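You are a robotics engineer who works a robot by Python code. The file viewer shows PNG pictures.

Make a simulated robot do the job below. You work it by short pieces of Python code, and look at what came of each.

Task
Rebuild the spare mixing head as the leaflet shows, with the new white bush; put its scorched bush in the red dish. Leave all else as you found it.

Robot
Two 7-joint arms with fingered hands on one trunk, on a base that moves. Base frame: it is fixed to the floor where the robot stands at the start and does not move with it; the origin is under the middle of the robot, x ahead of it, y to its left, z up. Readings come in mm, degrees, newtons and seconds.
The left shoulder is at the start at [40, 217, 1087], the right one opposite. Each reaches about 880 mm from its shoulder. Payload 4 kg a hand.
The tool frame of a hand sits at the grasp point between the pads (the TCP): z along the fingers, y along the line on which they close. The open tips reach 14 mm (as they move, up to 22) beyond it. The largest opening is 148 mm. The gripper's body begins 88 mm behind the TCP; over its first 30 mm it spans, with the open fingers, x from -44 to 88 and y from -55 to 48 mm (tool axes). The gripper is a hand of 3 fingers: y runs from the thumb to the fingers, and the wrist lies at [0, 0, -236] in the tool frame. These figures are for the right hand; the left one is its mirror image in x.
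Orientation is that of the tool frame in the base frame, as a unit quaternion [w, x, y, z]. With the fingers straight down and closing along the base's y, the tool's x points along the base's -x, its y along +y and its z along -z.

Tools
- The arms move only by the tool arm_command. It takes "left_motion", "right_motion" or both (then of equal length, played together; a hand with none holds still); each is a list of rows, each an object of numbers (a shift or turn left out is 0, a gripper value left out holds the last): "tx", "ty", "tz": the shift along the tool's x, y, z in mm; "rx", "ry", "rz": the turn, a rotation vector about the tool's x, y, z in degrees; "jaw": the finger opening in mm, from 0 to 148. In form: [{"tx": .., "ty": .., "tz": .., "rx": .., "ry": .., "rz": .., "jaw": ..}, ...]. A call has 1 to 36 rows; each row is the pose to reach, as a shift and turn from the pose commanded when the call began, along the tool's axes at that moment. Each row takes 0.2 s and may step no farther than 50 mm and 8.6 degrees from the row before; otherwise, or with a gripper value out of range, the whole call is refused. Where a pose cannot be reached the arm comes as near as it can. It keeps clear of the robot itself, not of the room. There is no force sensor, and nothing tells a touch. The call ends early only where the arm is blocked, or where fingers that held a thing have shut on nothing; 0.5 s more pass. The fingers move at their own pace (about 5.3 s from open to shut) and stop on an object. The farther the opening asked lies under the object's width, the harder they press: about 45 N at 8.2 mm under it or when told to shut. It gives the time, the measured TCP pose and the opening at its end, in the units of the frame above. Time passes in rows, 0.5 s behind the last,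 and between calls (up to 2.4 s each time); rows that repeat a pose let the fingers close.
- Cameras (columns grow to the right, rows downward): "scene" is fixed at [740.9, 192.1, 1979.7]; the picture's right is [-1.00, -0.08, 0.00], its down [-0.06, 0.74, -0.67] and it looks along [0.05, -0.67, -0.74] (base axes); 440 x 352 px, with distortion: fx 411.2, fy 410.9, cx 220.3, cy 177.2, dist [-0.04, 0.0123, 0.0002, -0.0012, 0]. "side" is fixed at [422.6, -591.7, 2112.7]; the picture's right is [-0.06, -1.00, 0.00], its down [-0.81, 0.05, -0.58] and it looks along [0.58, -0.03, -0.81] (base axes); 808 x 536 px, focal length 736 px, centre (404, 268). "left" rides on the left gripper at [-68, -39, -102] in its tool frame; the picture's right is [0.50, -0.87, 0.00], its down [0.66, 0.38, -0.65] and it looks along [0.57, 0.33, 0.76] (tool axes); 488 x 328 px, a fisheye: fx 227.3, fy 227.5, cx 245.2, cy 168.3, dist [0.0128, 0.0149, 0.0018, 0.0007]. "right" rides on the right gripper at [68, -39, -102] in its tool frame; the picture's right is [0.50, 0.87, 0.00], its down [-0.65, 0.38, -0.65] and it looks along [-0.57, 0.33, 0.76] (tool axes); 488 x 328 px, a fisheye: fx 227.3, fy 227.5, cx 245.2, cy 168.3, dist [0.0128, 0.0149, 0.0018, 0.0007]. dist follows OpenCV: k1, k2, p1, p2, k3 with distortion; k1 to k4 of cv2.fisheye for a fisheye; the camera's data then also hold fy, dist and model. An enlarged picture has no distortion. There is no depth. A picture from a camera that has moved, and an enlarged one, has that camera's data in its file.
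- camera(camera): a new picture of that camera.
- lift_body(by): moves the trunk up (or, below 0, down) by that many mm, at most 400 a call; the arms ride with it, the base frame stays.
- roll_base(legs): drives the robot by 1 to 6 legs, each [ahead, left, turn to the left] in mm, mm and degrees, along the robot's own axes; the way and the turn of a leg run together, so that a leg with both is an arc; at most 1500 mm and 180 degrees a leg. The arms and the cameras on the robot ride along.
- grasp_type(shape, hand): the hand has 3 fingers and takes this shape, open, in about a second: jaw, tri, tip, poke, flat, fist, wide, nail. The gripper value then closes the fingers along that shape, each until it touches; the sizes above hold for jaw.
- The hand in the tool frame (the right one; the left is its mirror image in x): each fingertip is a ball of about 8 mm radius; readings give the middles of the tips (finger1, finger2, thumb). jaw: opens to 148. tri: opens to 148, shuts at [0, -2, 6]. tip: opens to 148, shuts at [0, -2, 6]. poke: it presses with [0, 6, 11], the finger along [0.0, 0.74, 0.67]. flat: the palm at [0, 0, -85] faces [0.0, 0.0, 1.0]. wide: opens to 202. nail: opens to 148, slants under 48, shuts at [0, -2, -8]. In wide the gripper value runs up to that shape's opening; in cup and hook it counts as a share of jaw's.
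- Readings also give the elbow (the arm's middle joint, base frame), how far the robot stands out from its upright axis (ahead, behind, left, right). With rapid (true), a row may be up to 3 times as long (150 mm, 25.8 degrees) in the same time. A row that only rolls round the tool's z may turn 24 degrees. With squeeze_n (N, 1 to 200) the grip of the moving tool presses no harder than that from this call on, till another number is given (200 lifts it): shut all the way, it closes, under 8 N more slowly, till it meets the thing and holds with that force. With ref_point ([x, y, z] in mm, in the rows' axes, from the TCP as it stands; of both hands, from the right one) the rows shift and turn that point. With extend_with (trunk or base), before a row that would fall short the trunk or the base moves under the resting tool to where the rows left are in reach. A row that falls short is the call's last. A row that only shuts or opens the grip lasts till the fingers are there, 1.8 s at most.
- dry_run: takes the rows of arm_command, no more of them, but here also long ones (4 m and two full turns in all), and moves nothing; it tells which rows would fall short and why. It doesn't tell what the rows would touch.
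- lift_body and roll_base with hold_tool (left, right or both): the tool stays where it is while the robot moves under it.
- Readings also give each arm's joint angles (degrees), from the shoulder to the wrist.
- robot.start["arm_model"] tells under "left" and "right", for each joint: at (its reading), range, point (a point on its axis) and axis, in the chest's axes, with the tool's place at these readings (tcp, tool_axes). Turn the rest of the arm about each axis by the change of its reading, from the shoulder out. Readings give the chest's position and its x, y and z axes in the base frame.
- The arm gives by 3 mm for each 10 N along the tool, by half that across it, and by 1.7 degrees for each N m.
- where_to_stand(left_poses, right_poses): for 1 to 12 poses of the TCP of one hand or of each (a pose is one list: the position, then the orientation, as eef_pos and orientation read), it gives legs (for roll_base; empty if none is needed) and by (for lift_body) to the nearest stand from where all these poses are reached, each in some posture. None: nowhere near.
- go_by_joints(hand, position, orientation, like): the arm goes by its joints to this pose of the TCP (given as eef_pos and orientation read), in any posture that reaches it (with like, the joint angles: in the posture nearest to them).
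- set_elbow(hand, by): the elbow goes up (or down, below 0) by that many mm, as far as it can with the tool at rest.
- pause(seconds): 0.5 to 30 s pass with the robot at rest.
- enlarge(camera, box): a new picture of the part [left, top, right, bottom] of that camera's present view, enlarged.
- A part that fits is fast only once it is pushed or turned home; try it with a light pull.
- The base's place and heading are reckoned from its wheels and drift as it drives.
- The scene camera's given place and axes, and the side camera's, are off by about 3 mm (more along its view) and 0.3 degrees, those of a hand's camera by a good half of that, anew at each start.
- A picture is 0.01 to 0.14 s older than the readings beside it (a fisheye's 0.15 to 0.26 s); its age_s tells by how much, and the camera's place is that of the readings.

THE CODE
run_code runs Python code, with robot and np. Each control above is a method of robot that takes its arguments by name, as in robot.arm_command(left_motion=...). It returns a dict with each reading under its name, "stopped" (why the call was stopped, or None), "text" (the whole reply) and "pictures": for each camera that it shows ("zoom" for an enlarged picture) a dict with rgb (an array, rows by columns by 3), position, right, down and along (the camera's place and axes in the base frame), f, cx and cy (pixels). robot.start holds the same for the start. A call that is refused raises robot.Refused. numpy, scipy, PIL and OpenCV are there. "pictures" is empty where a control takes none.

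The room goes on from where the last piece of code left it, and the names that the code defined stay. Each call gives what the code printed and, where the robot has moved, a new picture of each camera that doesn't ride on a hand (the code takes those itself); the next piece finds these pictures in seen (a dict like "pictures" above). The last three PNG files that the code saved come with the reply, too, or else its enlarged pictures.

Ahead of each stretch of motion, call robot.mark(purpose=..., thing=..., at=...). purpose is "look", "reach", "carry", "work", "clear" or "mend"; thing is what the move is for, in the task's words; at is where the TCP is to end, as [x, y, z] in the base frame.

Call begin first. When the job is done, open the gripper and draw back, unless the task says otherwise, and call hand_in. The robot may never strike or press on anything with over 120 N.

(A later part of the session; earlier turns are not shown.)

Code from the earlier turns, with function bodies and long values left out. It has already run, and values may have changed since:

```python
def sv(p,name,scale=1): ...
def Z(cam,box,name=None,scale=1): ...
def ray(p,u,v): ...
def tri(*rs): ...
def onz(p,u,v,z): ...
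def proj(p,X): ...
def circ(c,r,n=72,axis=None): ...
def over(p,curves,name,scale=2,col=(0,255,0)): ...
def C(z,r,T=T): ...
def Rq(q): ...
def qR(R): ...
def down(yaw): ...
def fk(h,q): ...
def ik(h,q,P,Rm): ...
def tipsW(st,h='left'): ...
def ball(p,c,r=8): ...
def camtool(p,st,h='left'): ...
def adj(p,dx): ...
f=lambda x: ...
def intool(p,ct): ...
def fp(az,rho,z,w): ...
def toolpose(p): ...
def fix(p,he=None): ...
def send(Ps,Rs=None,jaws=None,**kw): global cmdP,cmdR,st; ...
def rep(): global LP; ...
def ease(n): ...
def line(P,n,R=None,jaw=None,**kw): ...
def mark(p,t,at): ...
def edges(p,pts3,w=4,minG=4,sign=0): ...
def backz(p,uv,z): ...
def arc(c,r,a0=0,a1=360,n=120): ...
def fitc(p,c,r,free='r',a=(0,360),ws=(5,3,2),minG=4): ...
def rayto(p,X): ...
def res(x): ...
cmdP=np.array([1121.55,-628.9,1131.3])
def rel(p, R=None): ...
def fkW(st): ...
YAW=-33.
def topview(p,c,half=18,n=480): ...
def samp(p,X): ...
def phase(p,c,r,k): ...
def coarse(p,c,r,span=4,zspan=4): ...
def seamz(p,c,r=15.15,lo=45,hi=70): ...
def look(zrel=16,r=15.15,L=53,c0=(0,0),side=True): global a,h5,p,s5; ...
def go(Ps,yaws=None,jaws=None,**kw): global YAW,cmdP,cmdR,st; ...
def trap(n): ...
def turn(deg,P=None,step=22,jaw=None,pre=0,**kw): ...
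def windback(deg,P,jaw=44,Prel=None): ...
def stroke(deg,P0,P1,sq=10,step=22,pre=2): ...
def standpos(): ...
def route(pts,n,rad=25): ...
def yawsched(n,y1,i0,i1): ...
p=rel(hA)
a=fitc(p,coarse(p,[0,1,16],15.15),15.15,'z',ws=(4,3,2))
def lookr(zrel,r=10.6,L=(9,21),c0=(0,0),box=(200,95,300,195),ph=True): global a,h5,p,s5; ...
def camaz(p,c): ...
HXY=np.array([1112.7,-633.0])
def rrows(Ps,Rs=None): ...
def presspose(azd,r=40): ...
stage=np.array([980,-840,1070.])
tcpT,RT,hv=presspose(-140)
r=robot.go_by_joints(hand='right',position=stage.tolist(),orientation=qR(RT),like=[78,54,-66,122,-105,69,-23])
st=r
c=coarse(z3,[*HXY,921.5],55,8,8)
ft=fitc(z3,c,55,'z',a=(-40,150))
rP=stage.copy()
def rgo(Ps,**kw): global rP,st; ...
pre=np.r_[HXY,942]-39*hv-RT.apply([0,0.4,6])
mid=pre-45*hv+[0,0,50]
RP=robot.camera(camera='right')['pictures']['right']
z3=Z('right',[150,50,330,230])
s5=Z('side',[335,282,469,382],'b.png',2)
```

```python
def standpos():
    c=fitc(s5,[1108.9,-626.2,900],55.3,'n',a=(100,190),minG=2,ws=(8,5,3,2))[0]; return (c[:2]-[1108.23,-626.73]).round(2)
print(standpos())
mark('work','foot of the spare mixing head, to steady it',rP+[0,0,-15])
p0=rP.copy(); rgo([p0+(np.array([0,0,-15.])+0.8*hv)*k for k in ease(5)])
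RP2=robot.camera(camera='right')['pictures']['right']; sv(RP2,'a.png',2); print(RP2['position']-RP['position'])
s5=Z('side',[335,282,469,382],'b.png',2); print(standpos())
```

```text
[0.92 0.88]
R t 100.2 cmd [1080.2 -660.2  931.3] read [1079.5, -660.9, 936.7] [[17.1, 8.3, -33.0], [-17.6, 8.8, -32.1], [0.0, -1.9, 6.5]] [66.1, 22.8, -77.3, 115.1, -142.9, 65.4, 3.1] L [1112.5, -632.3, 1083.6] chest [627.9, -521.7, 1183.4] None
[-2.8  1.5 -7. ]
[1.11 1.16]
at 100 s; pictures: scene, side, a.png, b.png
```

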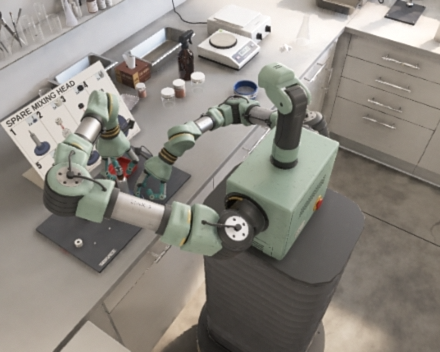

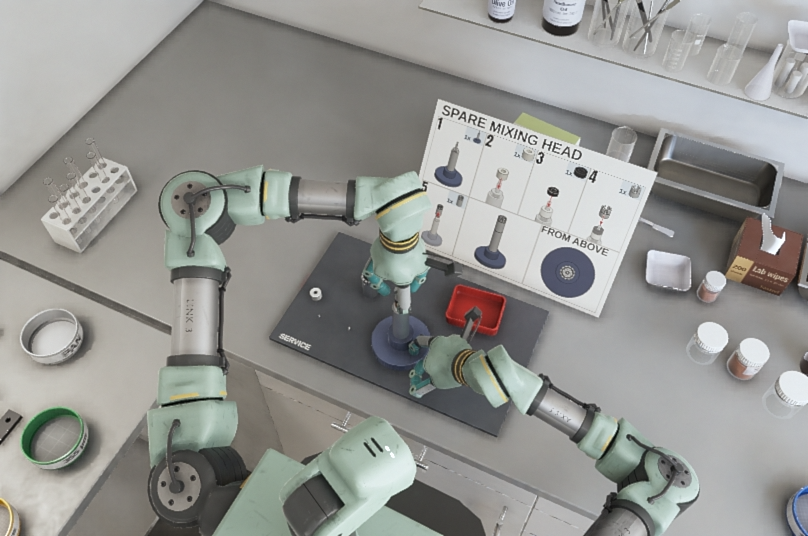

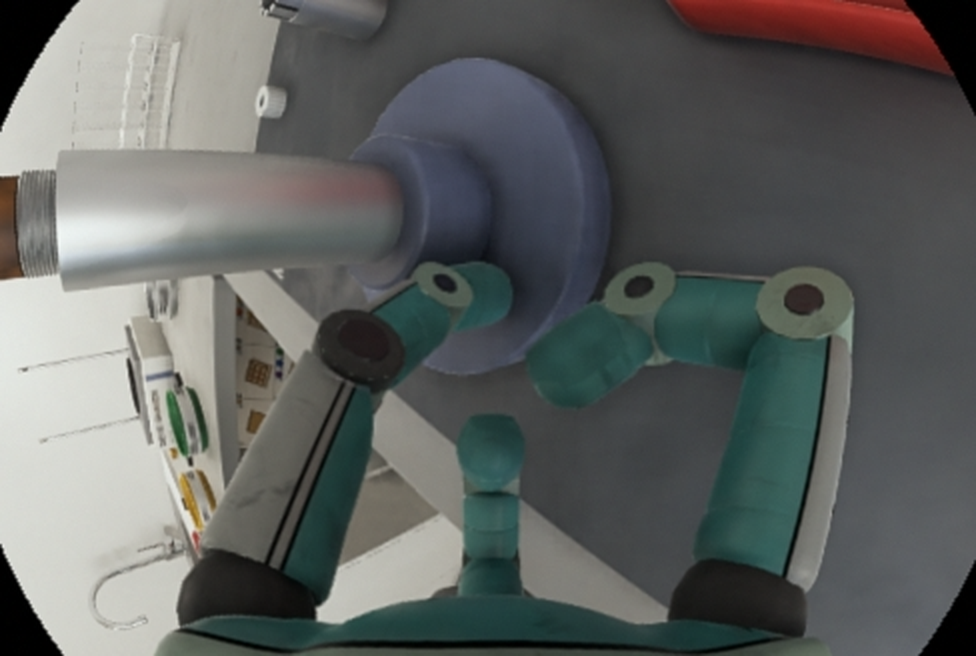

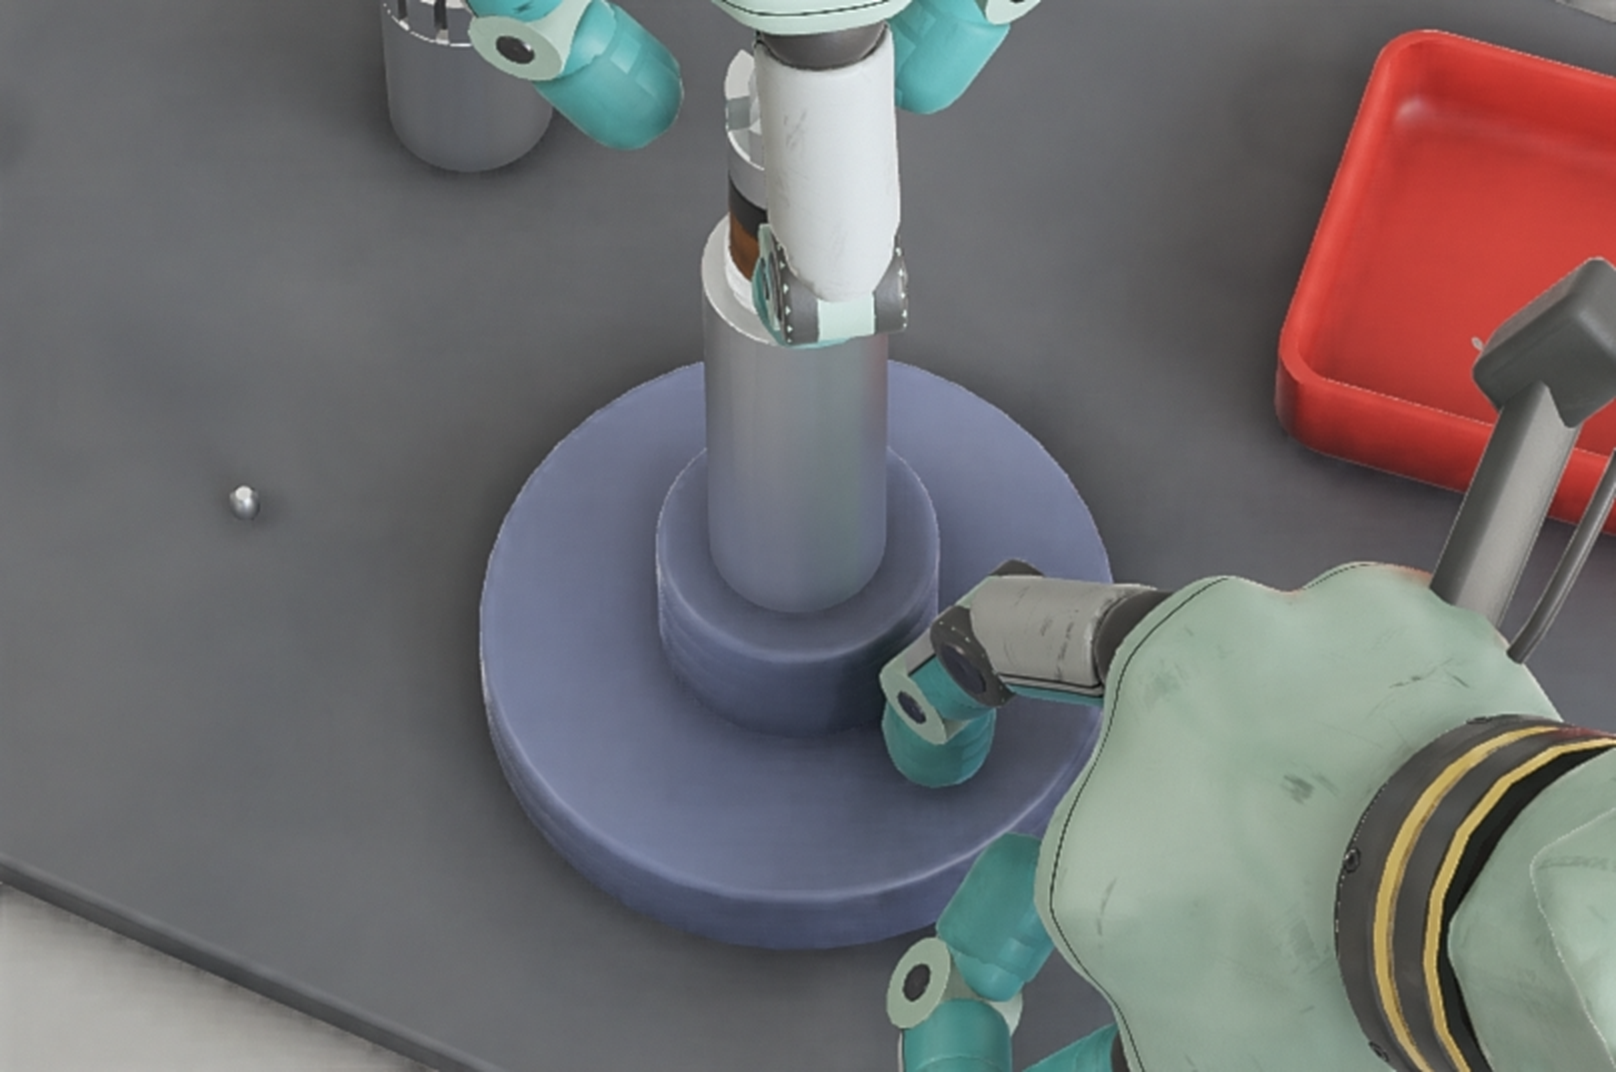

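```python
lookr(7)
zr=Z('right',[0,65,90,160],'c.png',2)
```

```text
rel (array([ 1.978, -0.081,  6.528]), 10.6, 78, 0.04590677243183716) cmd+rel [1114.778 -632.681 1090.028] cam+rel [1113.98  -630.869 1090.477] phase 73.4
stand [1.07 1.15]
at 100 s; pictures: a.png, b.png, c.png
```

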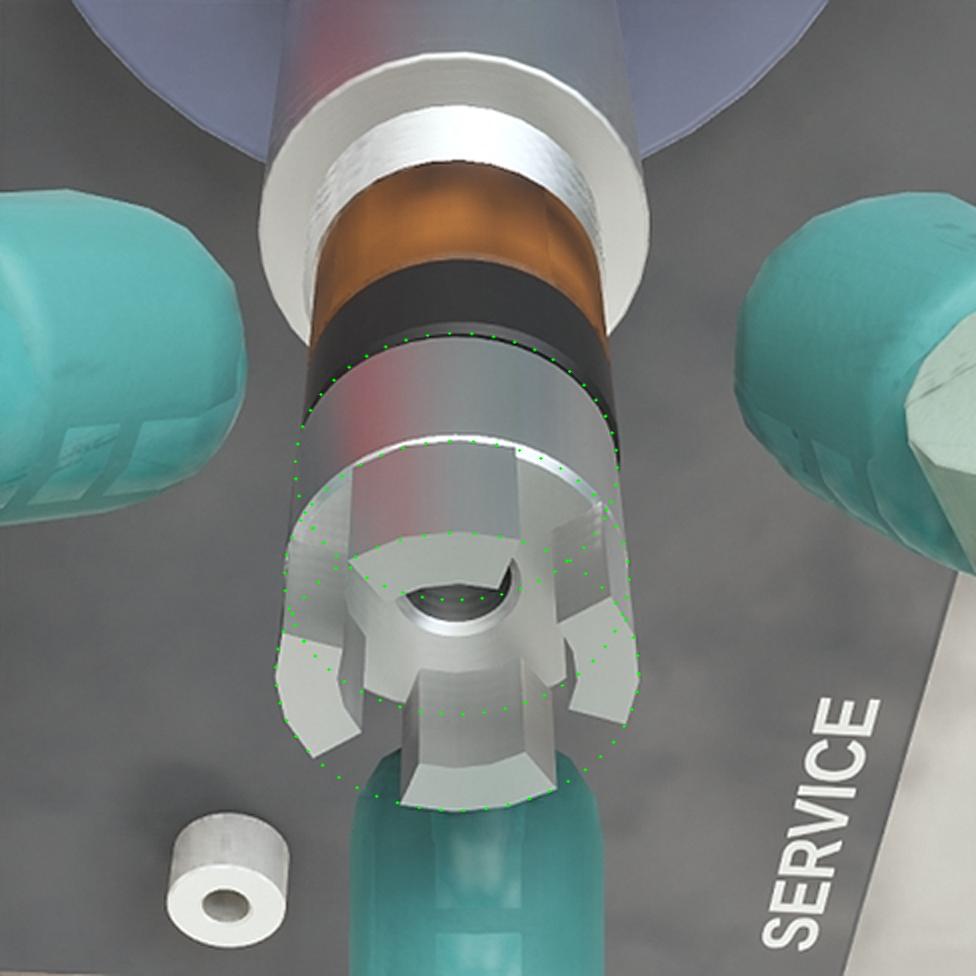

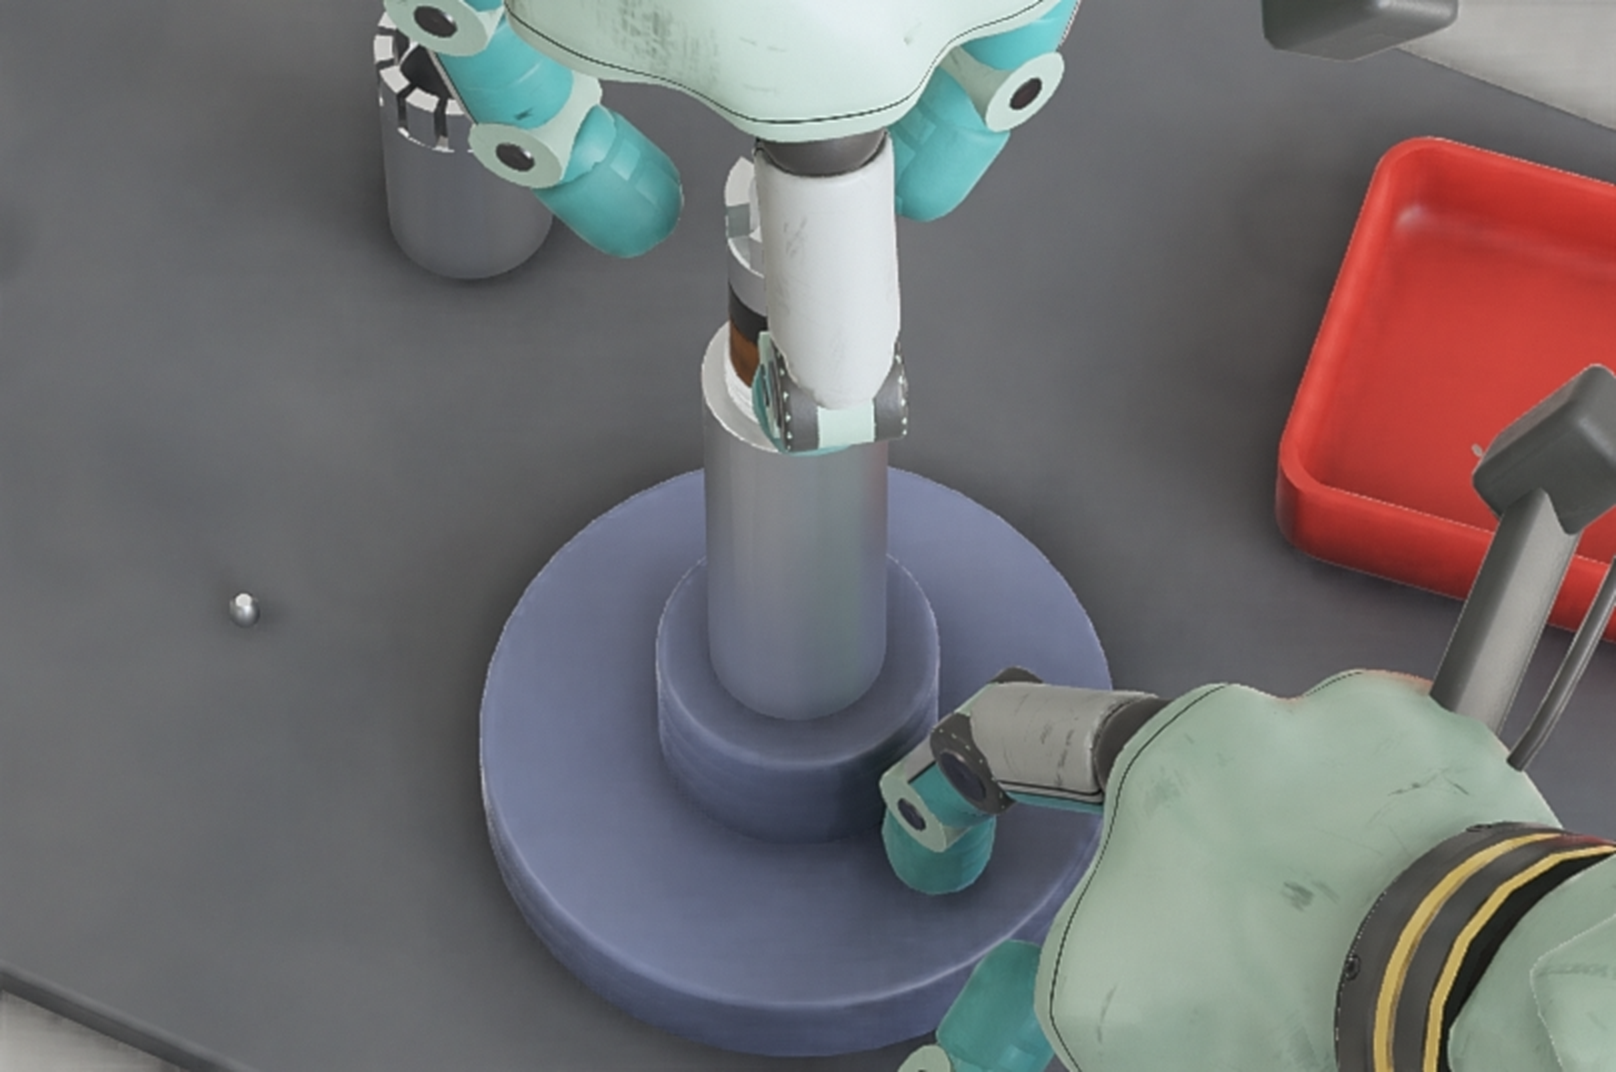

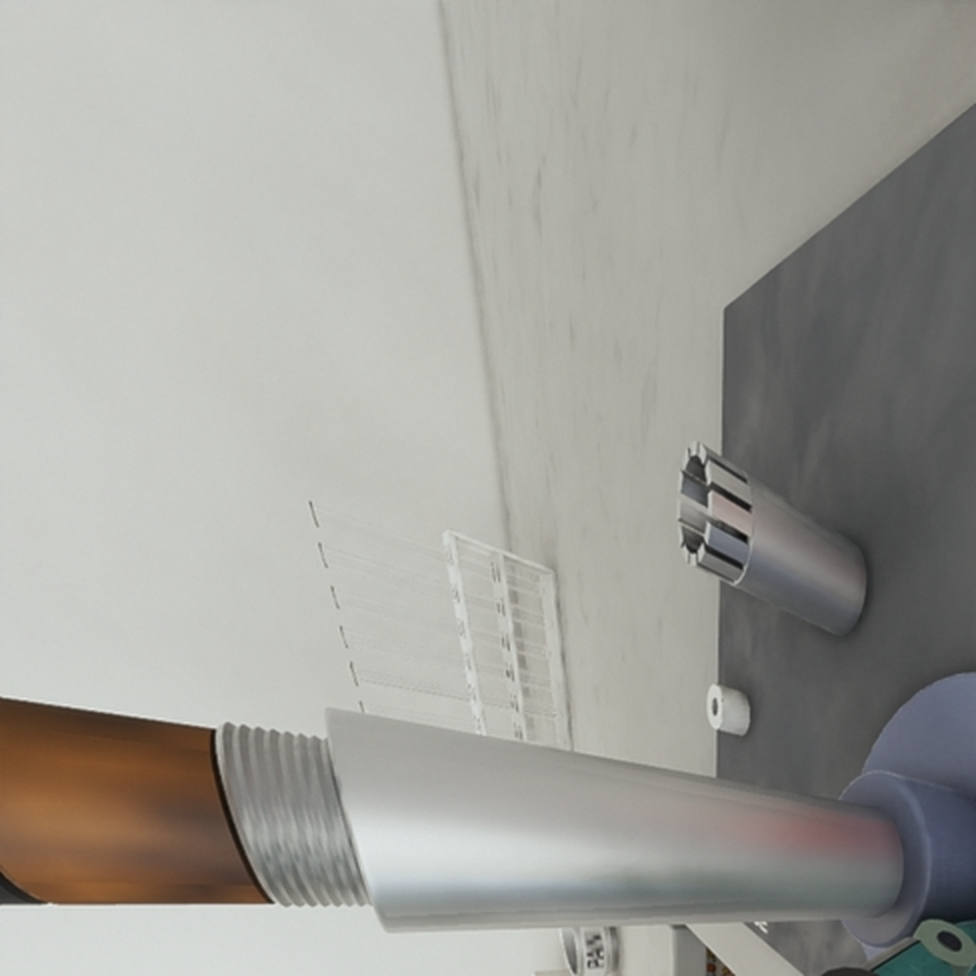

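```python
mark('work','rotor of the mixing head',[1114.4,-632.5,1086])
P=np.array([1114.4,-632.5,1083.3])
go([P,P,P],jaws=[None,0,0],squeeze_n=24)
lookr(7.3)
turn(35,P,step=12)
lookr(7.3); print(st['right_eef_pos'])
```

```text
t 103.0 cmd [1114.4 -632.5 1083.3] read [1113.1, -632.6, 1083.2] campose [1113.59 -631.65 1083.87] zaxis [ 0.002  0.004 -1.   ] w 16.0 tips [[-15.1, 8.6, 5.3], [11.9, 7.3, 5.3], [0.6, -15.2, 5.9]] chest [628.9, -521.7, 1184.5]
   yaw -85.0 joints [116.4, 32.6, -103.4, 101.0, -101.8, 105.9, -113.0]
rel (array([ 0.68 , -0.026,  7.008]), 10.6, 77, 0.04524977469658609) cmd+rel [1115.08  -632.526 1090.308] cam+rel [1114.271 -631.675 1090.88 ] phase 72.3
stand [1.35 1.24]
t 104.5 cmd [1114.4 -632.5 1083.3] read [1114.4, -633.9, 1083.9] campose [1113.5  -634.44 1083.62] zaxis [ 0.001  0.001 -1.   ] w 15.5 tips [[-9.6, 9.7, 5.0], [14.6, 3.9, 4.6], [0.6, -15.2, 5.9]] chest [629.0, -522.2, 1184.5]
   yaw -50.0 joints [115.0, 32.9, -101.2, 101.0, -103.7, 107.6, -78.1]
rel (array([-0.667,  1.79 ,  7.302]), 10.6, 73, 0.03518468401547814) cmd+rel [1113.733 -630.71  1090.602] cam+rel [1112.832 -632.655 1090.919] phase 34.4
stand [1.46 1.21]
[1080.1, -660.1, 937.2]
at 104 s; pictures: scene, side, a.png, b.png
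```

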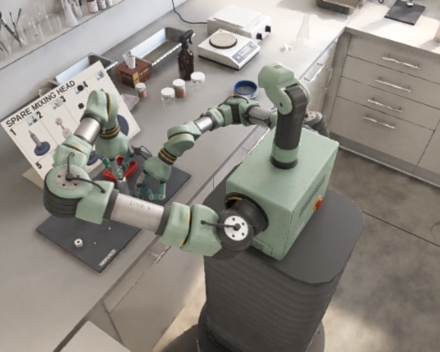

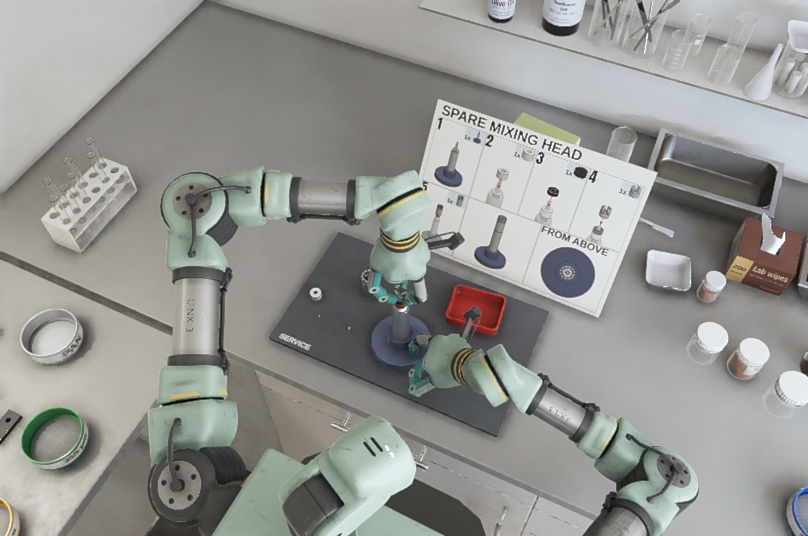

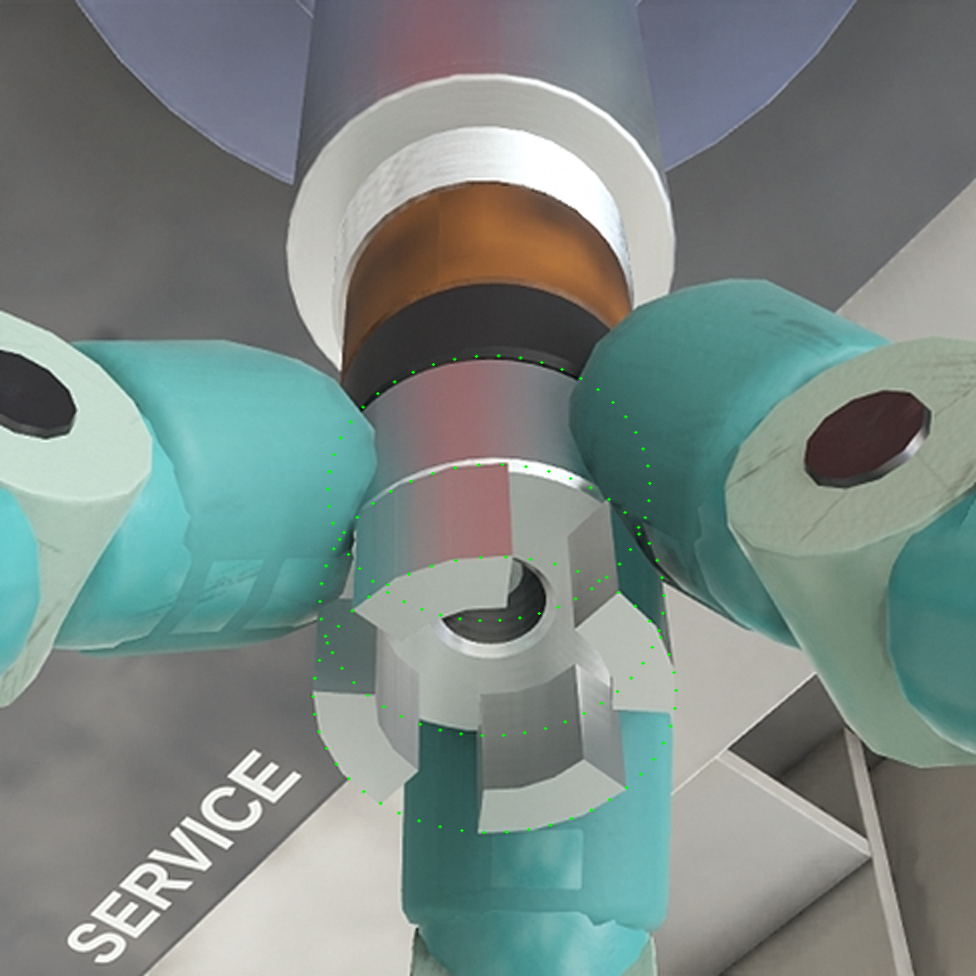

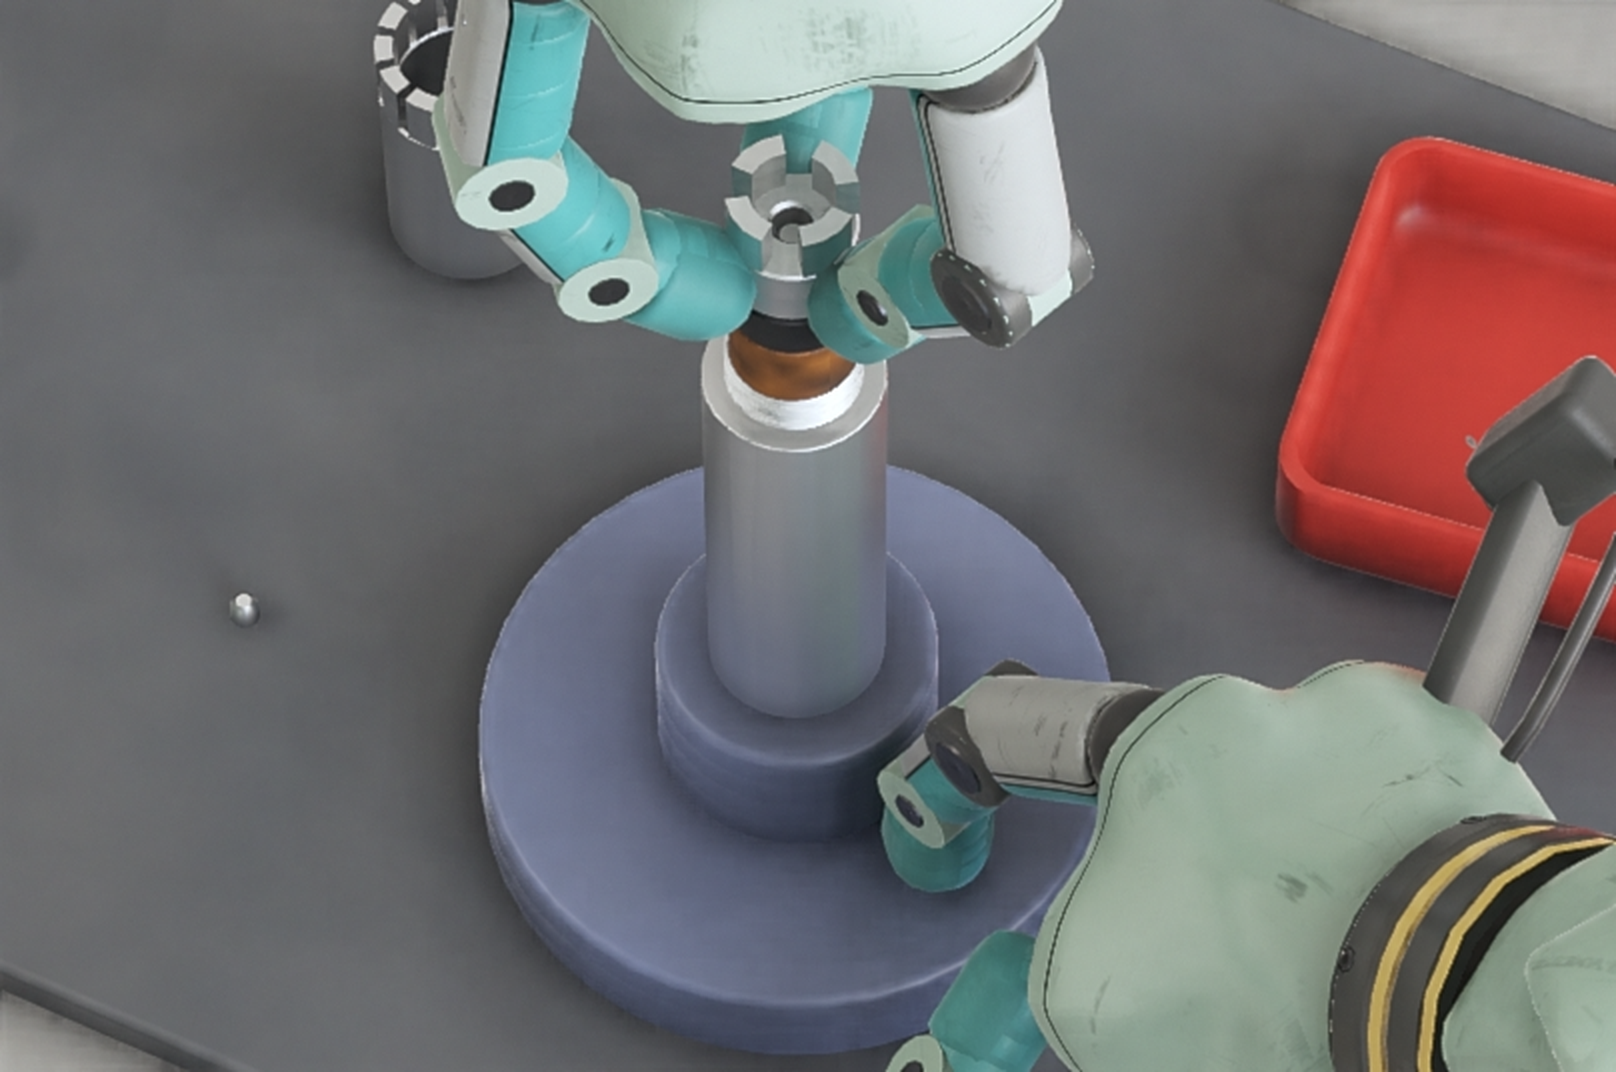

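```python
def shoulder(p,guess,span=2):
    az=camaz(p,guess); return fitc(p,coarse(p,guess,15.0,span,2),15.0,'z',a=(az-80,az+80))
def rise(L=52.4):
    sh=shoulder(p,a[0]-[0,0,L],2.8); o_,d_=rayto(p,a[0]); k=((sh[0]-o_)[:2]@d_[:2])/(d_[:2]@d_[:2]); X=o_+k*d_
    print('shoulder',sh,'height by size',(a[0][2]-sh[0][2]).round(2),'by ray',(X[2]-sh[0][2]).round(2),'lateral',(X-sh[0])[:2].round(2)); return X[2]-sh[0][2]
print(rise())
stroke(257,[1114.0,-632.3,1083.3],[1113.3,-632.7,1087],pre=1)
lookr(7,box=(195,85,305,195)); hgt=rise(53.3)
```

```text
shoulder (array([ -0.648,   2.124, -45.908]), 15.0, 120, 0.01591033411875742) height by size 53.21 by ray 52.84 lateral [-0.09 -0.02]
52.835182908968164
t 107.9 cmd [1113.3 -632.7 1087. ] read [1114.0, -631.5, 1086.0] campose [1114.58 -631.86 1084.45] zaxis [ 0.001 -0.003 -1.   ] w 14.8 tips [[-14.1, 8.3, 6.2], [13.4, 8.0, 5.8], [0.6, -15.2, 5.9]] chest [629.3, -522.2, 1184.2]
   yaw 207.0 joints [97.9, 32.6, -75.4, 101.1, -130.7, 136.1, 167.1]
rel (array([ 1.289, -1.309,  5.546]), 10.6, 83, 0.04149483450128599) cmd+rel [1114.589 -634.009 1092.546] cam+rel [1115.864 -633.169 1090.   ] phase 8.1
stand [1.13 1.73]
shoulder (array([  1.256,  -1.436, -47.616]), 15.0, 120, 0.018356625678399574) height by size 53.16 by ray 53.19 lateral [0.   0.13]
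at 108 s; pictures: scene, side, a.png, b.png
```

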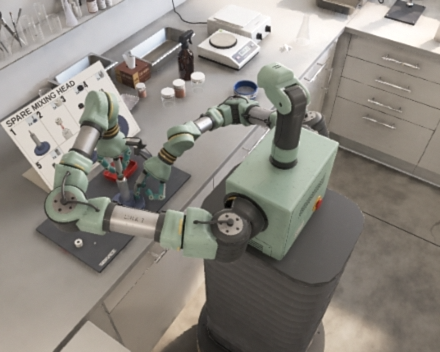

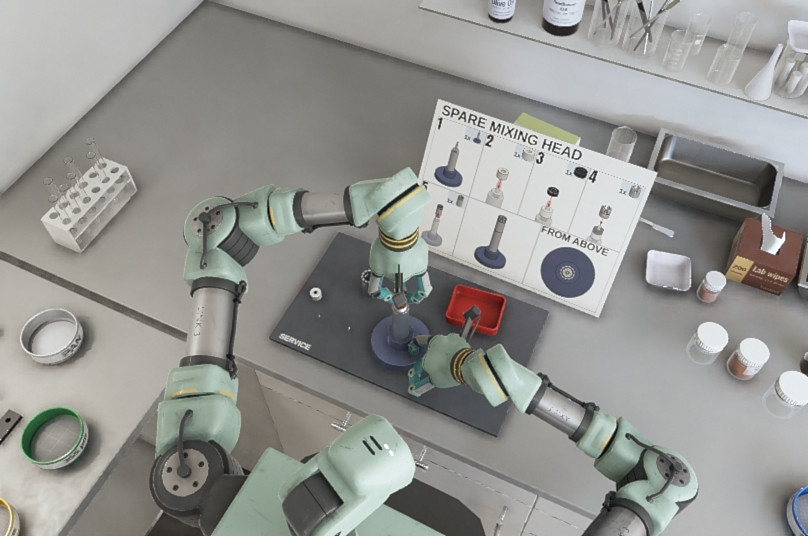

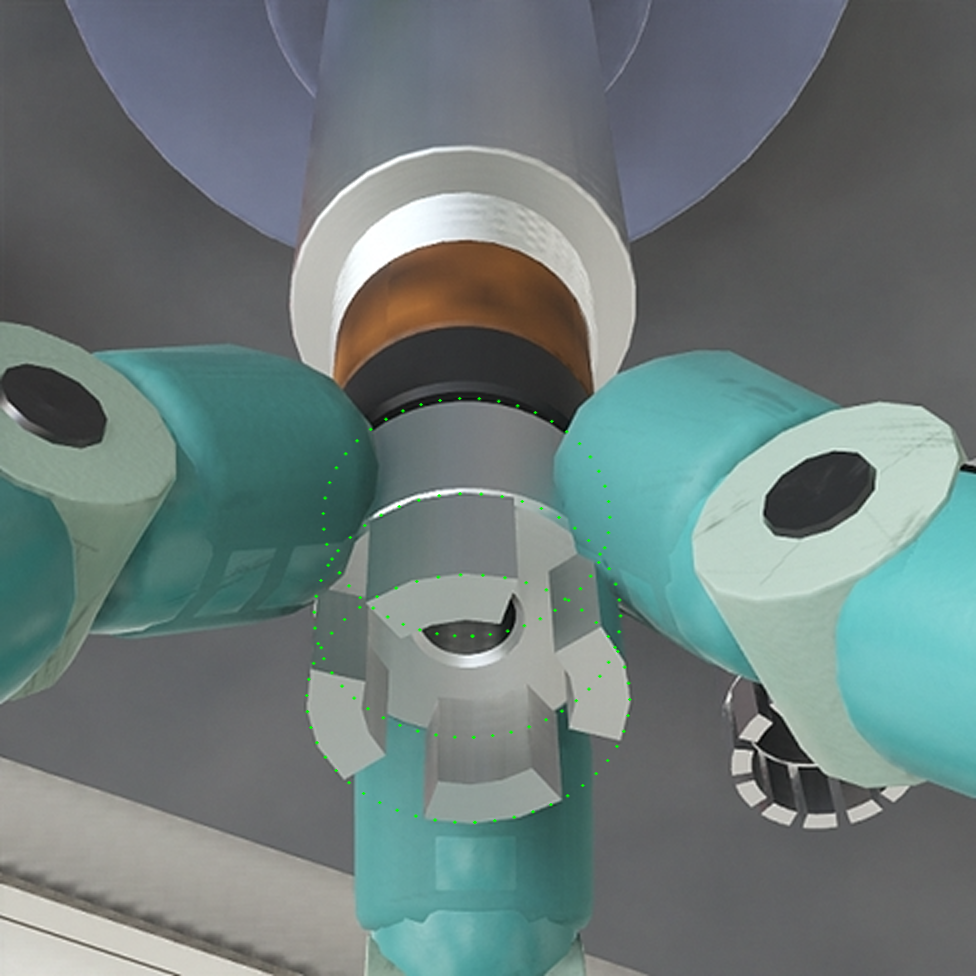

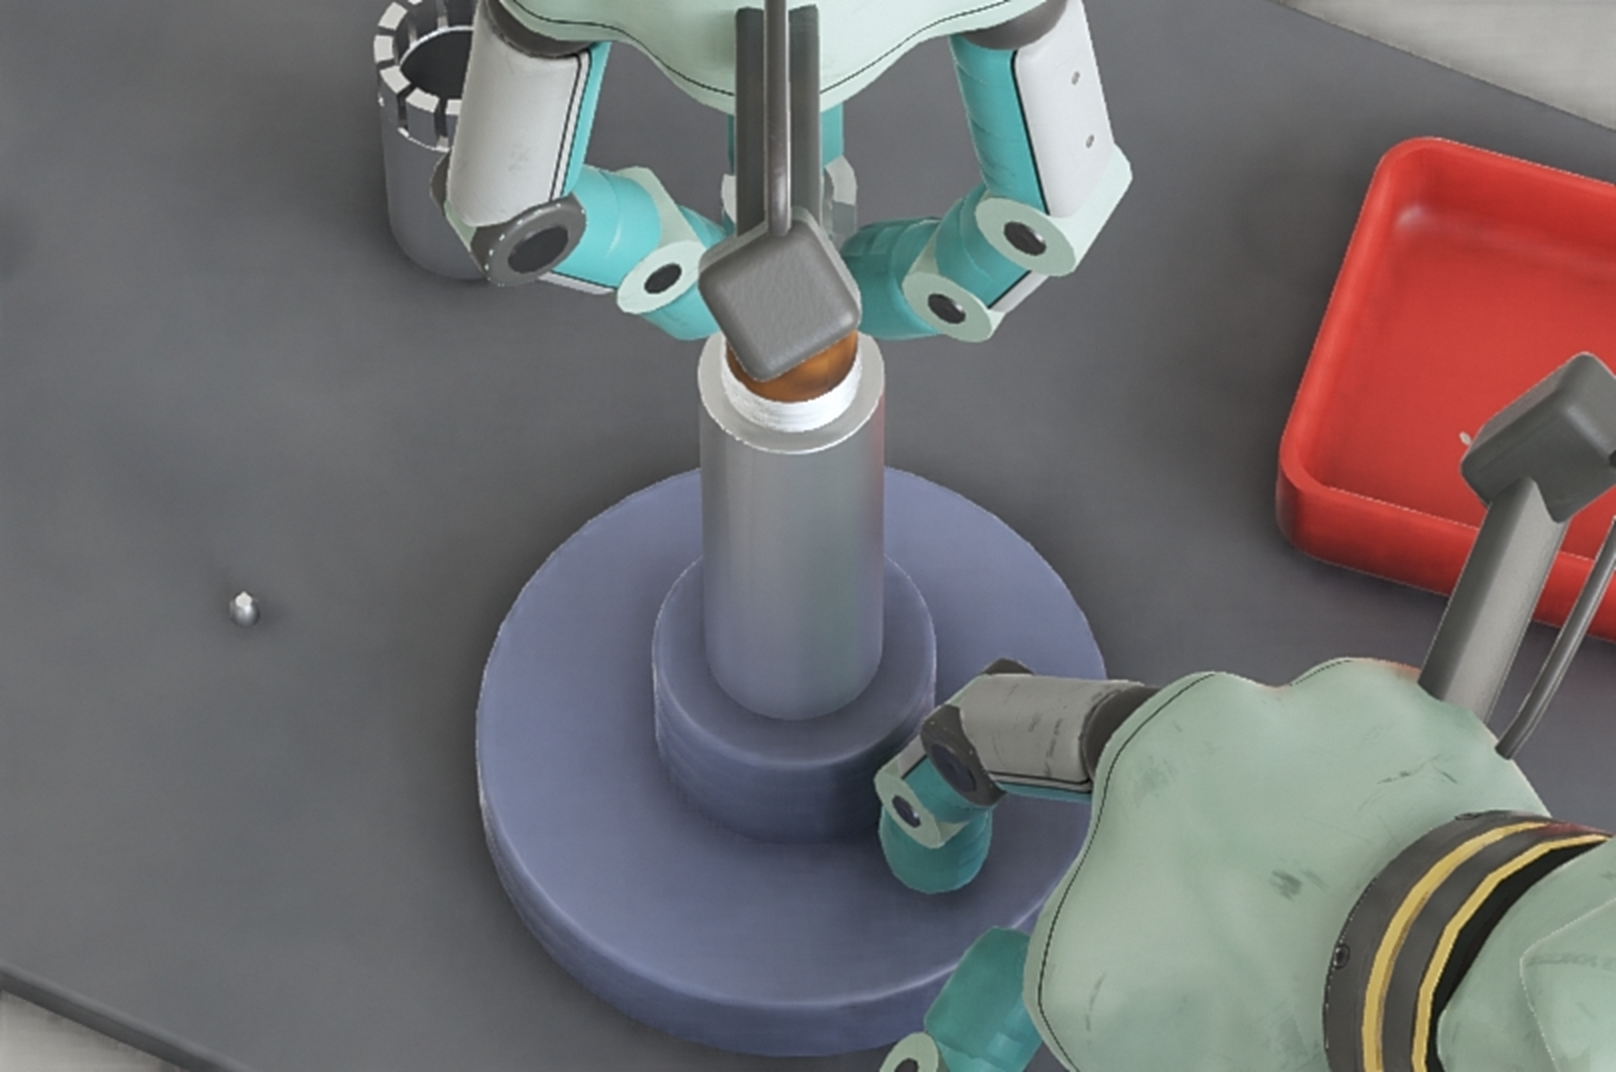

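```python
def stroke(deg,P0,P1,sq=10,step=22,pre=2,bias=0):
    n=int(np.ceil(abs(deg)/step))+1; s=np.r_[np.zeros(pre),trap(n)]; P0=np.array(P0,float);P1=np.array(P1,float)
    return go([P0+(P1-P0)*k+[0,0,bias*k**3] for k in s],[YAW+deg*k for k in s],[None]+[0]*(len(s)-1),squeeze_n=sq)
zg=1083.0; last=hgt; sp=standpos()
for i in range(2):
    zg+=0.85; c_=np.array([1113.2,-633.6])+sp; e_=np.array([1112.0,-634.0])+sp
    windback(-330,[*c_,zg],jaw=34,Prel=[*e_,zg+1])
    stroke(330,[*c_,zg],[*e_,zg+1.3],bias=2.7)
    lookr(6.5,box=(195,85,305,195)); hgt=rise(last+1.5); sp=standpos()
    if st['stopped'] or not 0.3<hgt-last<1.5: break
    last=hgt
```

```text
t 112.9 cmd [1114.33 -631.87 1083.85] read [1113.5, -632.0, 1083.2] campose [1113.78 -633.03 1083.82] zaxis [-0.001  0.002 -1.   ] w 32.8 tips [[-20.3, 13.8, 6.3], [22.7, 11.7, 5.9], [0.2, -24.9, 5.8]] chest [629.8, -521.7, 1185.0]
   yaw -123.0 joints [118.4, 32.2, -106.4, 101.0, -98.9, 102.9, -150.4]
t 117.8 cmd [1113.13 -632.27 1087.85] read [1113.9, -631.9, 1085.5] campose [1115.16 -631.53 1085.85] zaxis [ 0.004 -0.003 -1.   ] w 15.1 tips [[-14.4, 8.2, 6.7], [12.7, 8.0, 6.6], [-0.3, -14.8, 5.8]] chest [630.3, -522.2, 1185.6]
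   yaw 207.0 joints [97.7, 32.7, -75.2, 101.6, -131.2, 136.2, 167.3]
rel (array([ 0.95 , -0.844,  6.337]), 10.6, 84, 0.04669689821569456) cmd+rel [1114.08  -633.114 1094.187] cam+rel [1116.108 -632.375 1092.187] phase 66.3
stand [0.93 2.24]
shoulder (array([  0.843,  -0.979, -47.614]), 15.0, 120, 0.025521590220122903) height by size 53.95 by ray 54.07 lateral [0.   0.14]
t 122.8 cmd [1114.13 -631.36 1084.7 ] read [1114.9, -632.5, 1084.1] campose [1115.59 -632.51 1084.03] zaxis [ 0.001 -0.001 -1.   ] w 34.8 tips [[-22.2, 13.0, 5.9], [22.3, 12.7, 5.5], [-0.4, -24.7, 5.3]] chest [629.6, -520.9, 1185.5]
   yaw -123.0 joints [118.4, 32.3, -106.4, 101.0, -99.0, 102.9, -150.9]
t 127.9 cmd [1112.93 -631.76 1088.7 ] read [1114.3, -630.9, 1086.6] campose [1114.65 -632.   1086.34] zaxis [ 0.003  0.    -1.   ] w 17.9 tips [[-14.1, 8.5, 6.3], [11.9, 7.9, 5.9], [-0.3, -15.9, 4.6]] chest [630.0, -522.6, 1184.1]
   yaw 207.0 joints [98.7, 32.8, -76.4, 101.2, -129.6, 135.0, 168.0]
rel (array([ 0.588, -0.459,  6.663]), 10.6, 84, 0.03482279650539688) cmd+rel [1113.518 -632.219 1095.363] cam+rel [1115.241 -632.457 1093.007] phase 40.3
stand [0.94 2.85]
shoulder (array([  0.607,  -0.526, -48.34 ]), 15.0, 120, 0.018393979863102317) height by size 55.0 by ray 54.98 lateral [0.   0.07]
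at 128 s; pictures: scene, side, a.png, b.png
```

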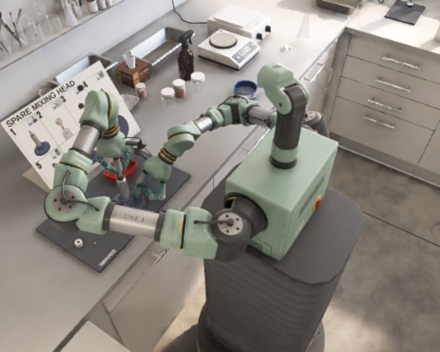

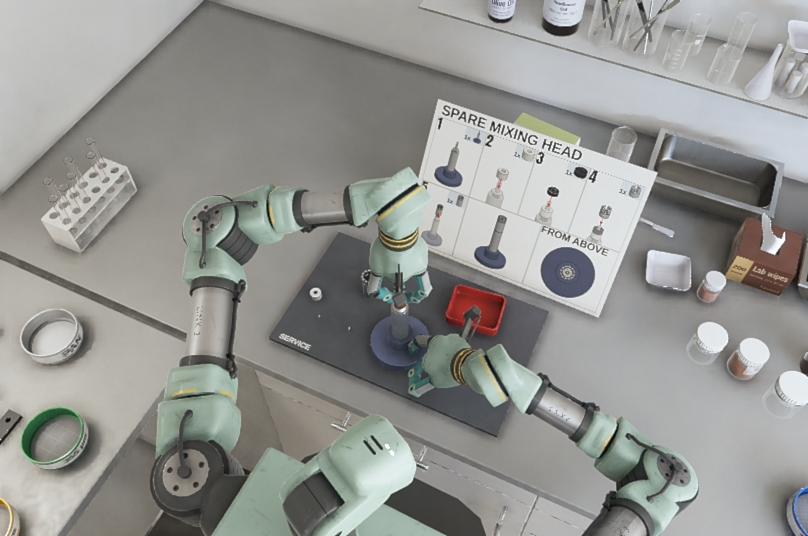

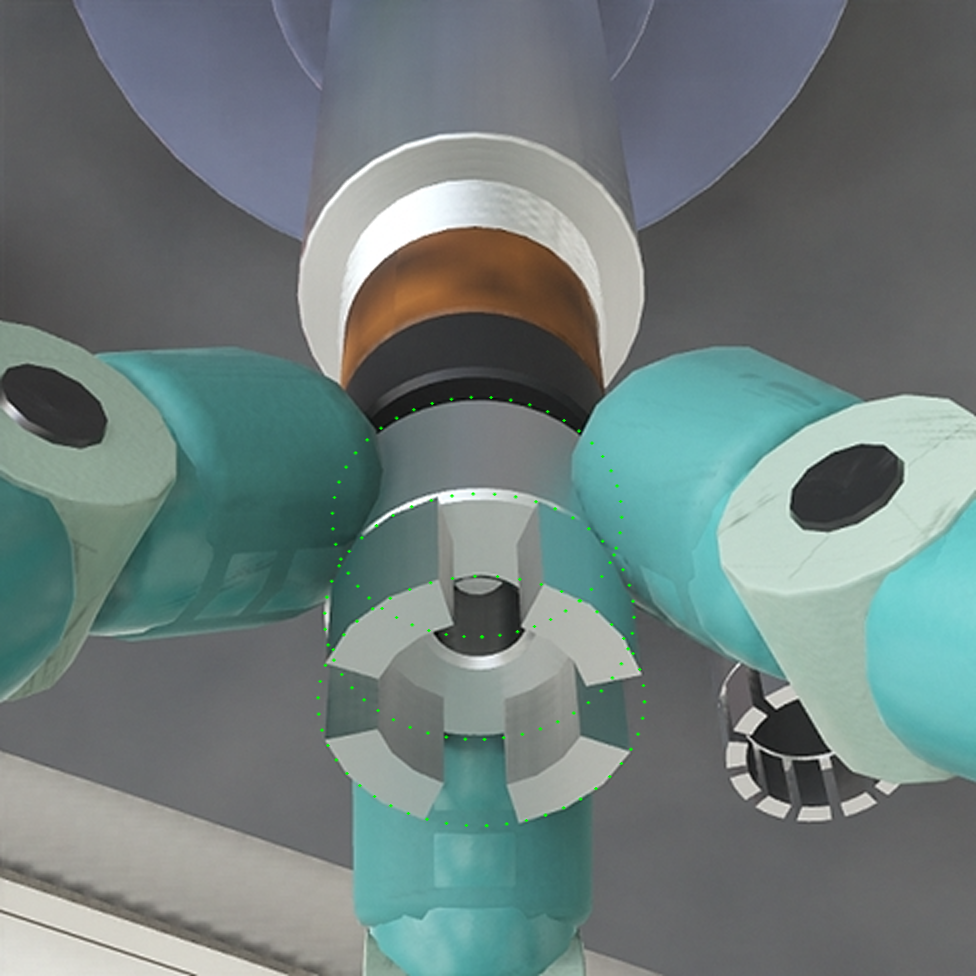

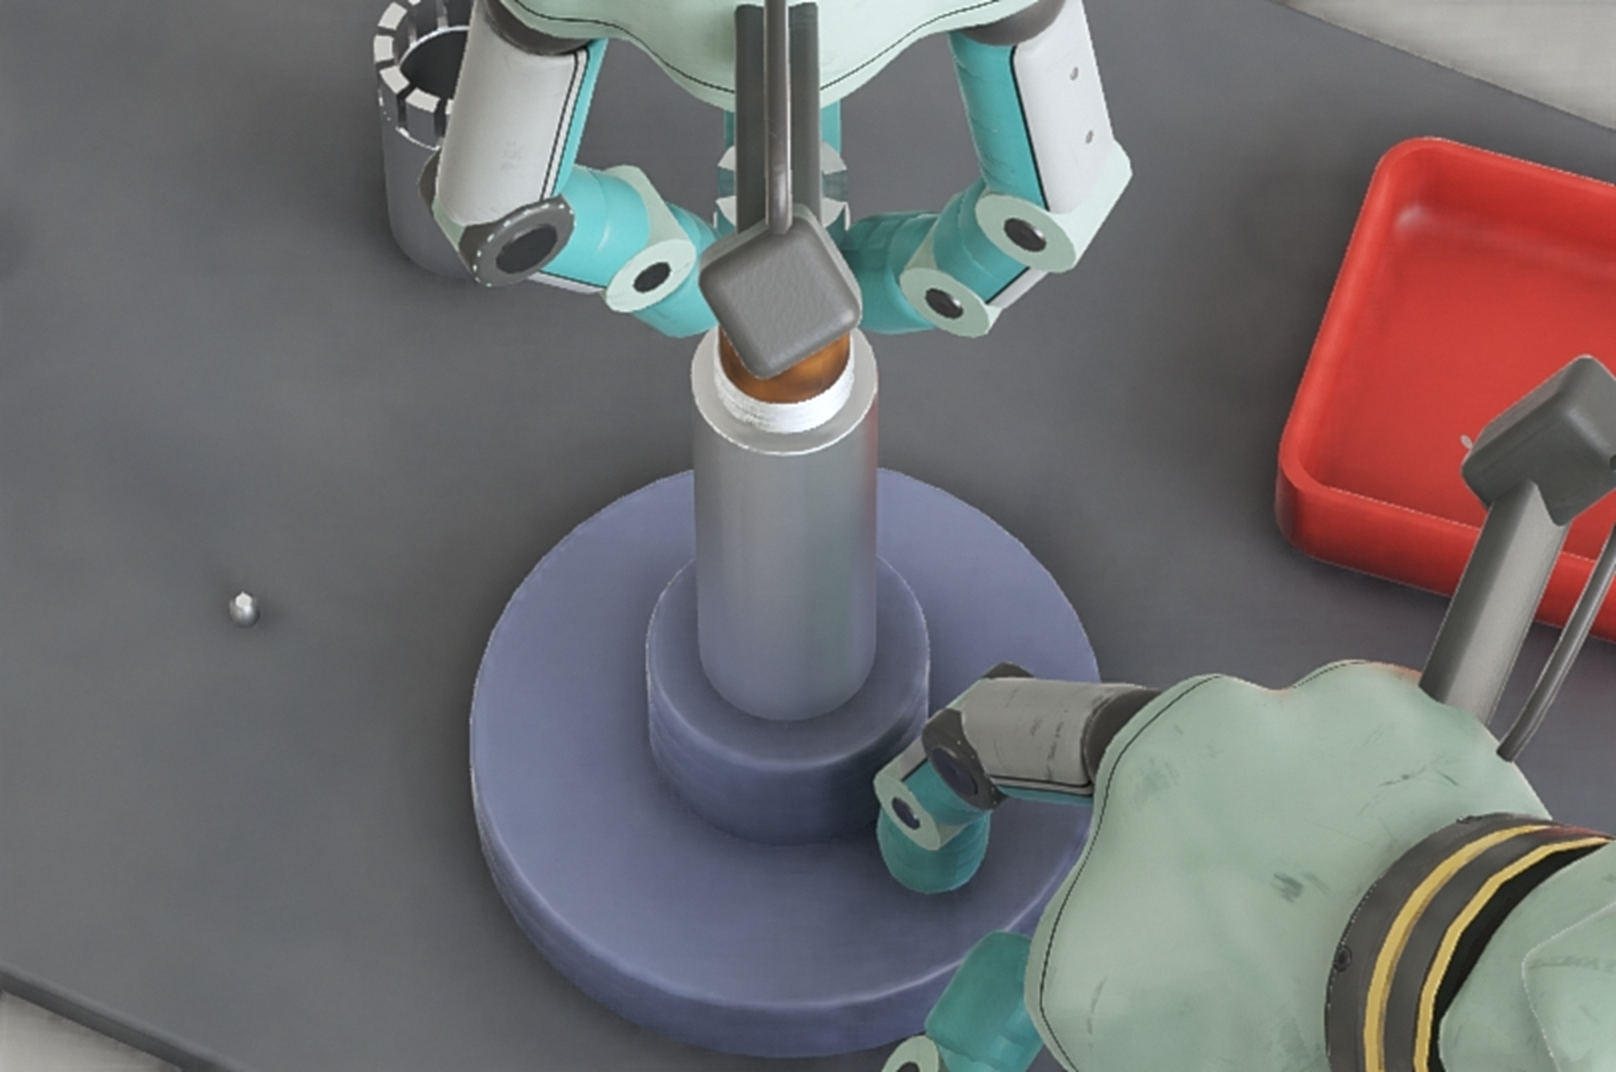

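```python
for i in range(2):
    zg+=0.9; c_=np.array([1113.2,-633.3])+sp; e_=np.array([1112.0,-633.6])+sp
    windback(-330,[*c_,zg],jaw=34,Prel=[*e_,zg+1])
    stroke(330,[*c_,zg],[*e_,zg+1.3],bias=2.7)
    lookr(6.5,box=(195,85,305,195)); hgt=rise(last+1.5); sp=standpos()
    if st['stopped'] or not 0.5<hgt-last<1.3: break
    last=hgt
```

```text
t 132.9 cmd [1114.14 -630.45 1085.6 ] read [1114.5, -630.5, 1085.2] campose [1115.38 -630.42 1085.39] zaxis [ 0.003 -0.003 -1.   ] w 34.3 tips [[-21.2, 12.9, 5.7], [21.9, 12.7, 6.2], [-0.1, -25.0, 6.4]] chest [629.0, -521.6, 1183.2]
   yaw -123.0 joints [118.8, 32.6, -106.5, 101.2, -98.8, 102.9, -150.7]
t 138.2 cmd [1112.94 -630.75 1089.6 ] read [1114.9, -631.2, 1087.4] campose [1115.8  -630.03 1086.77] zaxis [ 0.006 -0.002 -1.   ] w 16.8 tips [[-15.3, 9.5, 6.7], [11.7, 8.9, 5.5], [-0.1, -14.8, 4.8]] chest [629.8, -521.2, 1185.1]
   yaw 207.0 joints [99.8, 33.1, -77.9, 101.4, -127.5, 132.9, 168.8]
rel (array([-0.191, -1.41 ,  6.98 ]), 10.6, 78, 0.04459711135121491) cmd+rel [1112.749 -632.16  1096.58 ] cam+rel [1115.613 -631.438 1093.752] phase 9.8
stand [0.66 3.42]
shoulder (array([ -0.036,  -1.492, -48.997]), 15.0, 120, 0.017428781427687667) height by size 55.98 by ray 55.79 lateral [0.   0.08]
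t 143.2 cmd [1113.86 -629.88 1086.5 ] read [1115.2, -631.4, 1087.2] campose [1114.85 -629.7  1088.44] zaxis [ 0.    -0.002 -1.   ] w 34.0 tips [[-22.5, 13.0, 6.1], [21.8, 12.6, 5.3], [0.3, -24.4, 7.0]] chest [628.7, -522.0, 1184.7]
   yaw -123.0 joints [119.0, 32.5, -106.8, 101.0, -98.4, 102.7, -150.9]
t 148.4 cmd [1112.66 -630.18 1090.5 ] read [1114.1, -630.7, 1089.1] campose [1114.62 -631.19 1090.19] zaxis [ 0.001 -0.002 -1.   ] w 16.2 tips [[-14.0, 10.6, 6.7], [12.0, 8.7, 6.1], [0.4, -16.2, 5.0]] chest [629.0, -521.6, 1185.3]
   yaw 207.0 joints [100.5, 33.2, -78.5, 101.2, -126.5, 132.3, 169.2]
rel (array([-0.376, -1.04 ,  8.016]), 10.6, 81, 0.07129451483469218) cmd+rel [1112.284 -631.22  1098.516] cam+rel [1114.239 -632.23  1098.208] phase 70.7
stand [0.69 3.16]
shoulder (array([  1.253,  -2.027, -52.57 ]), 15.0, 120, 0.018337952149225956) height by size 60.59 by ray 58.62 lateral [0.03 0.93]
at 148 s; pictures: scene, side, a.png, b.png
```

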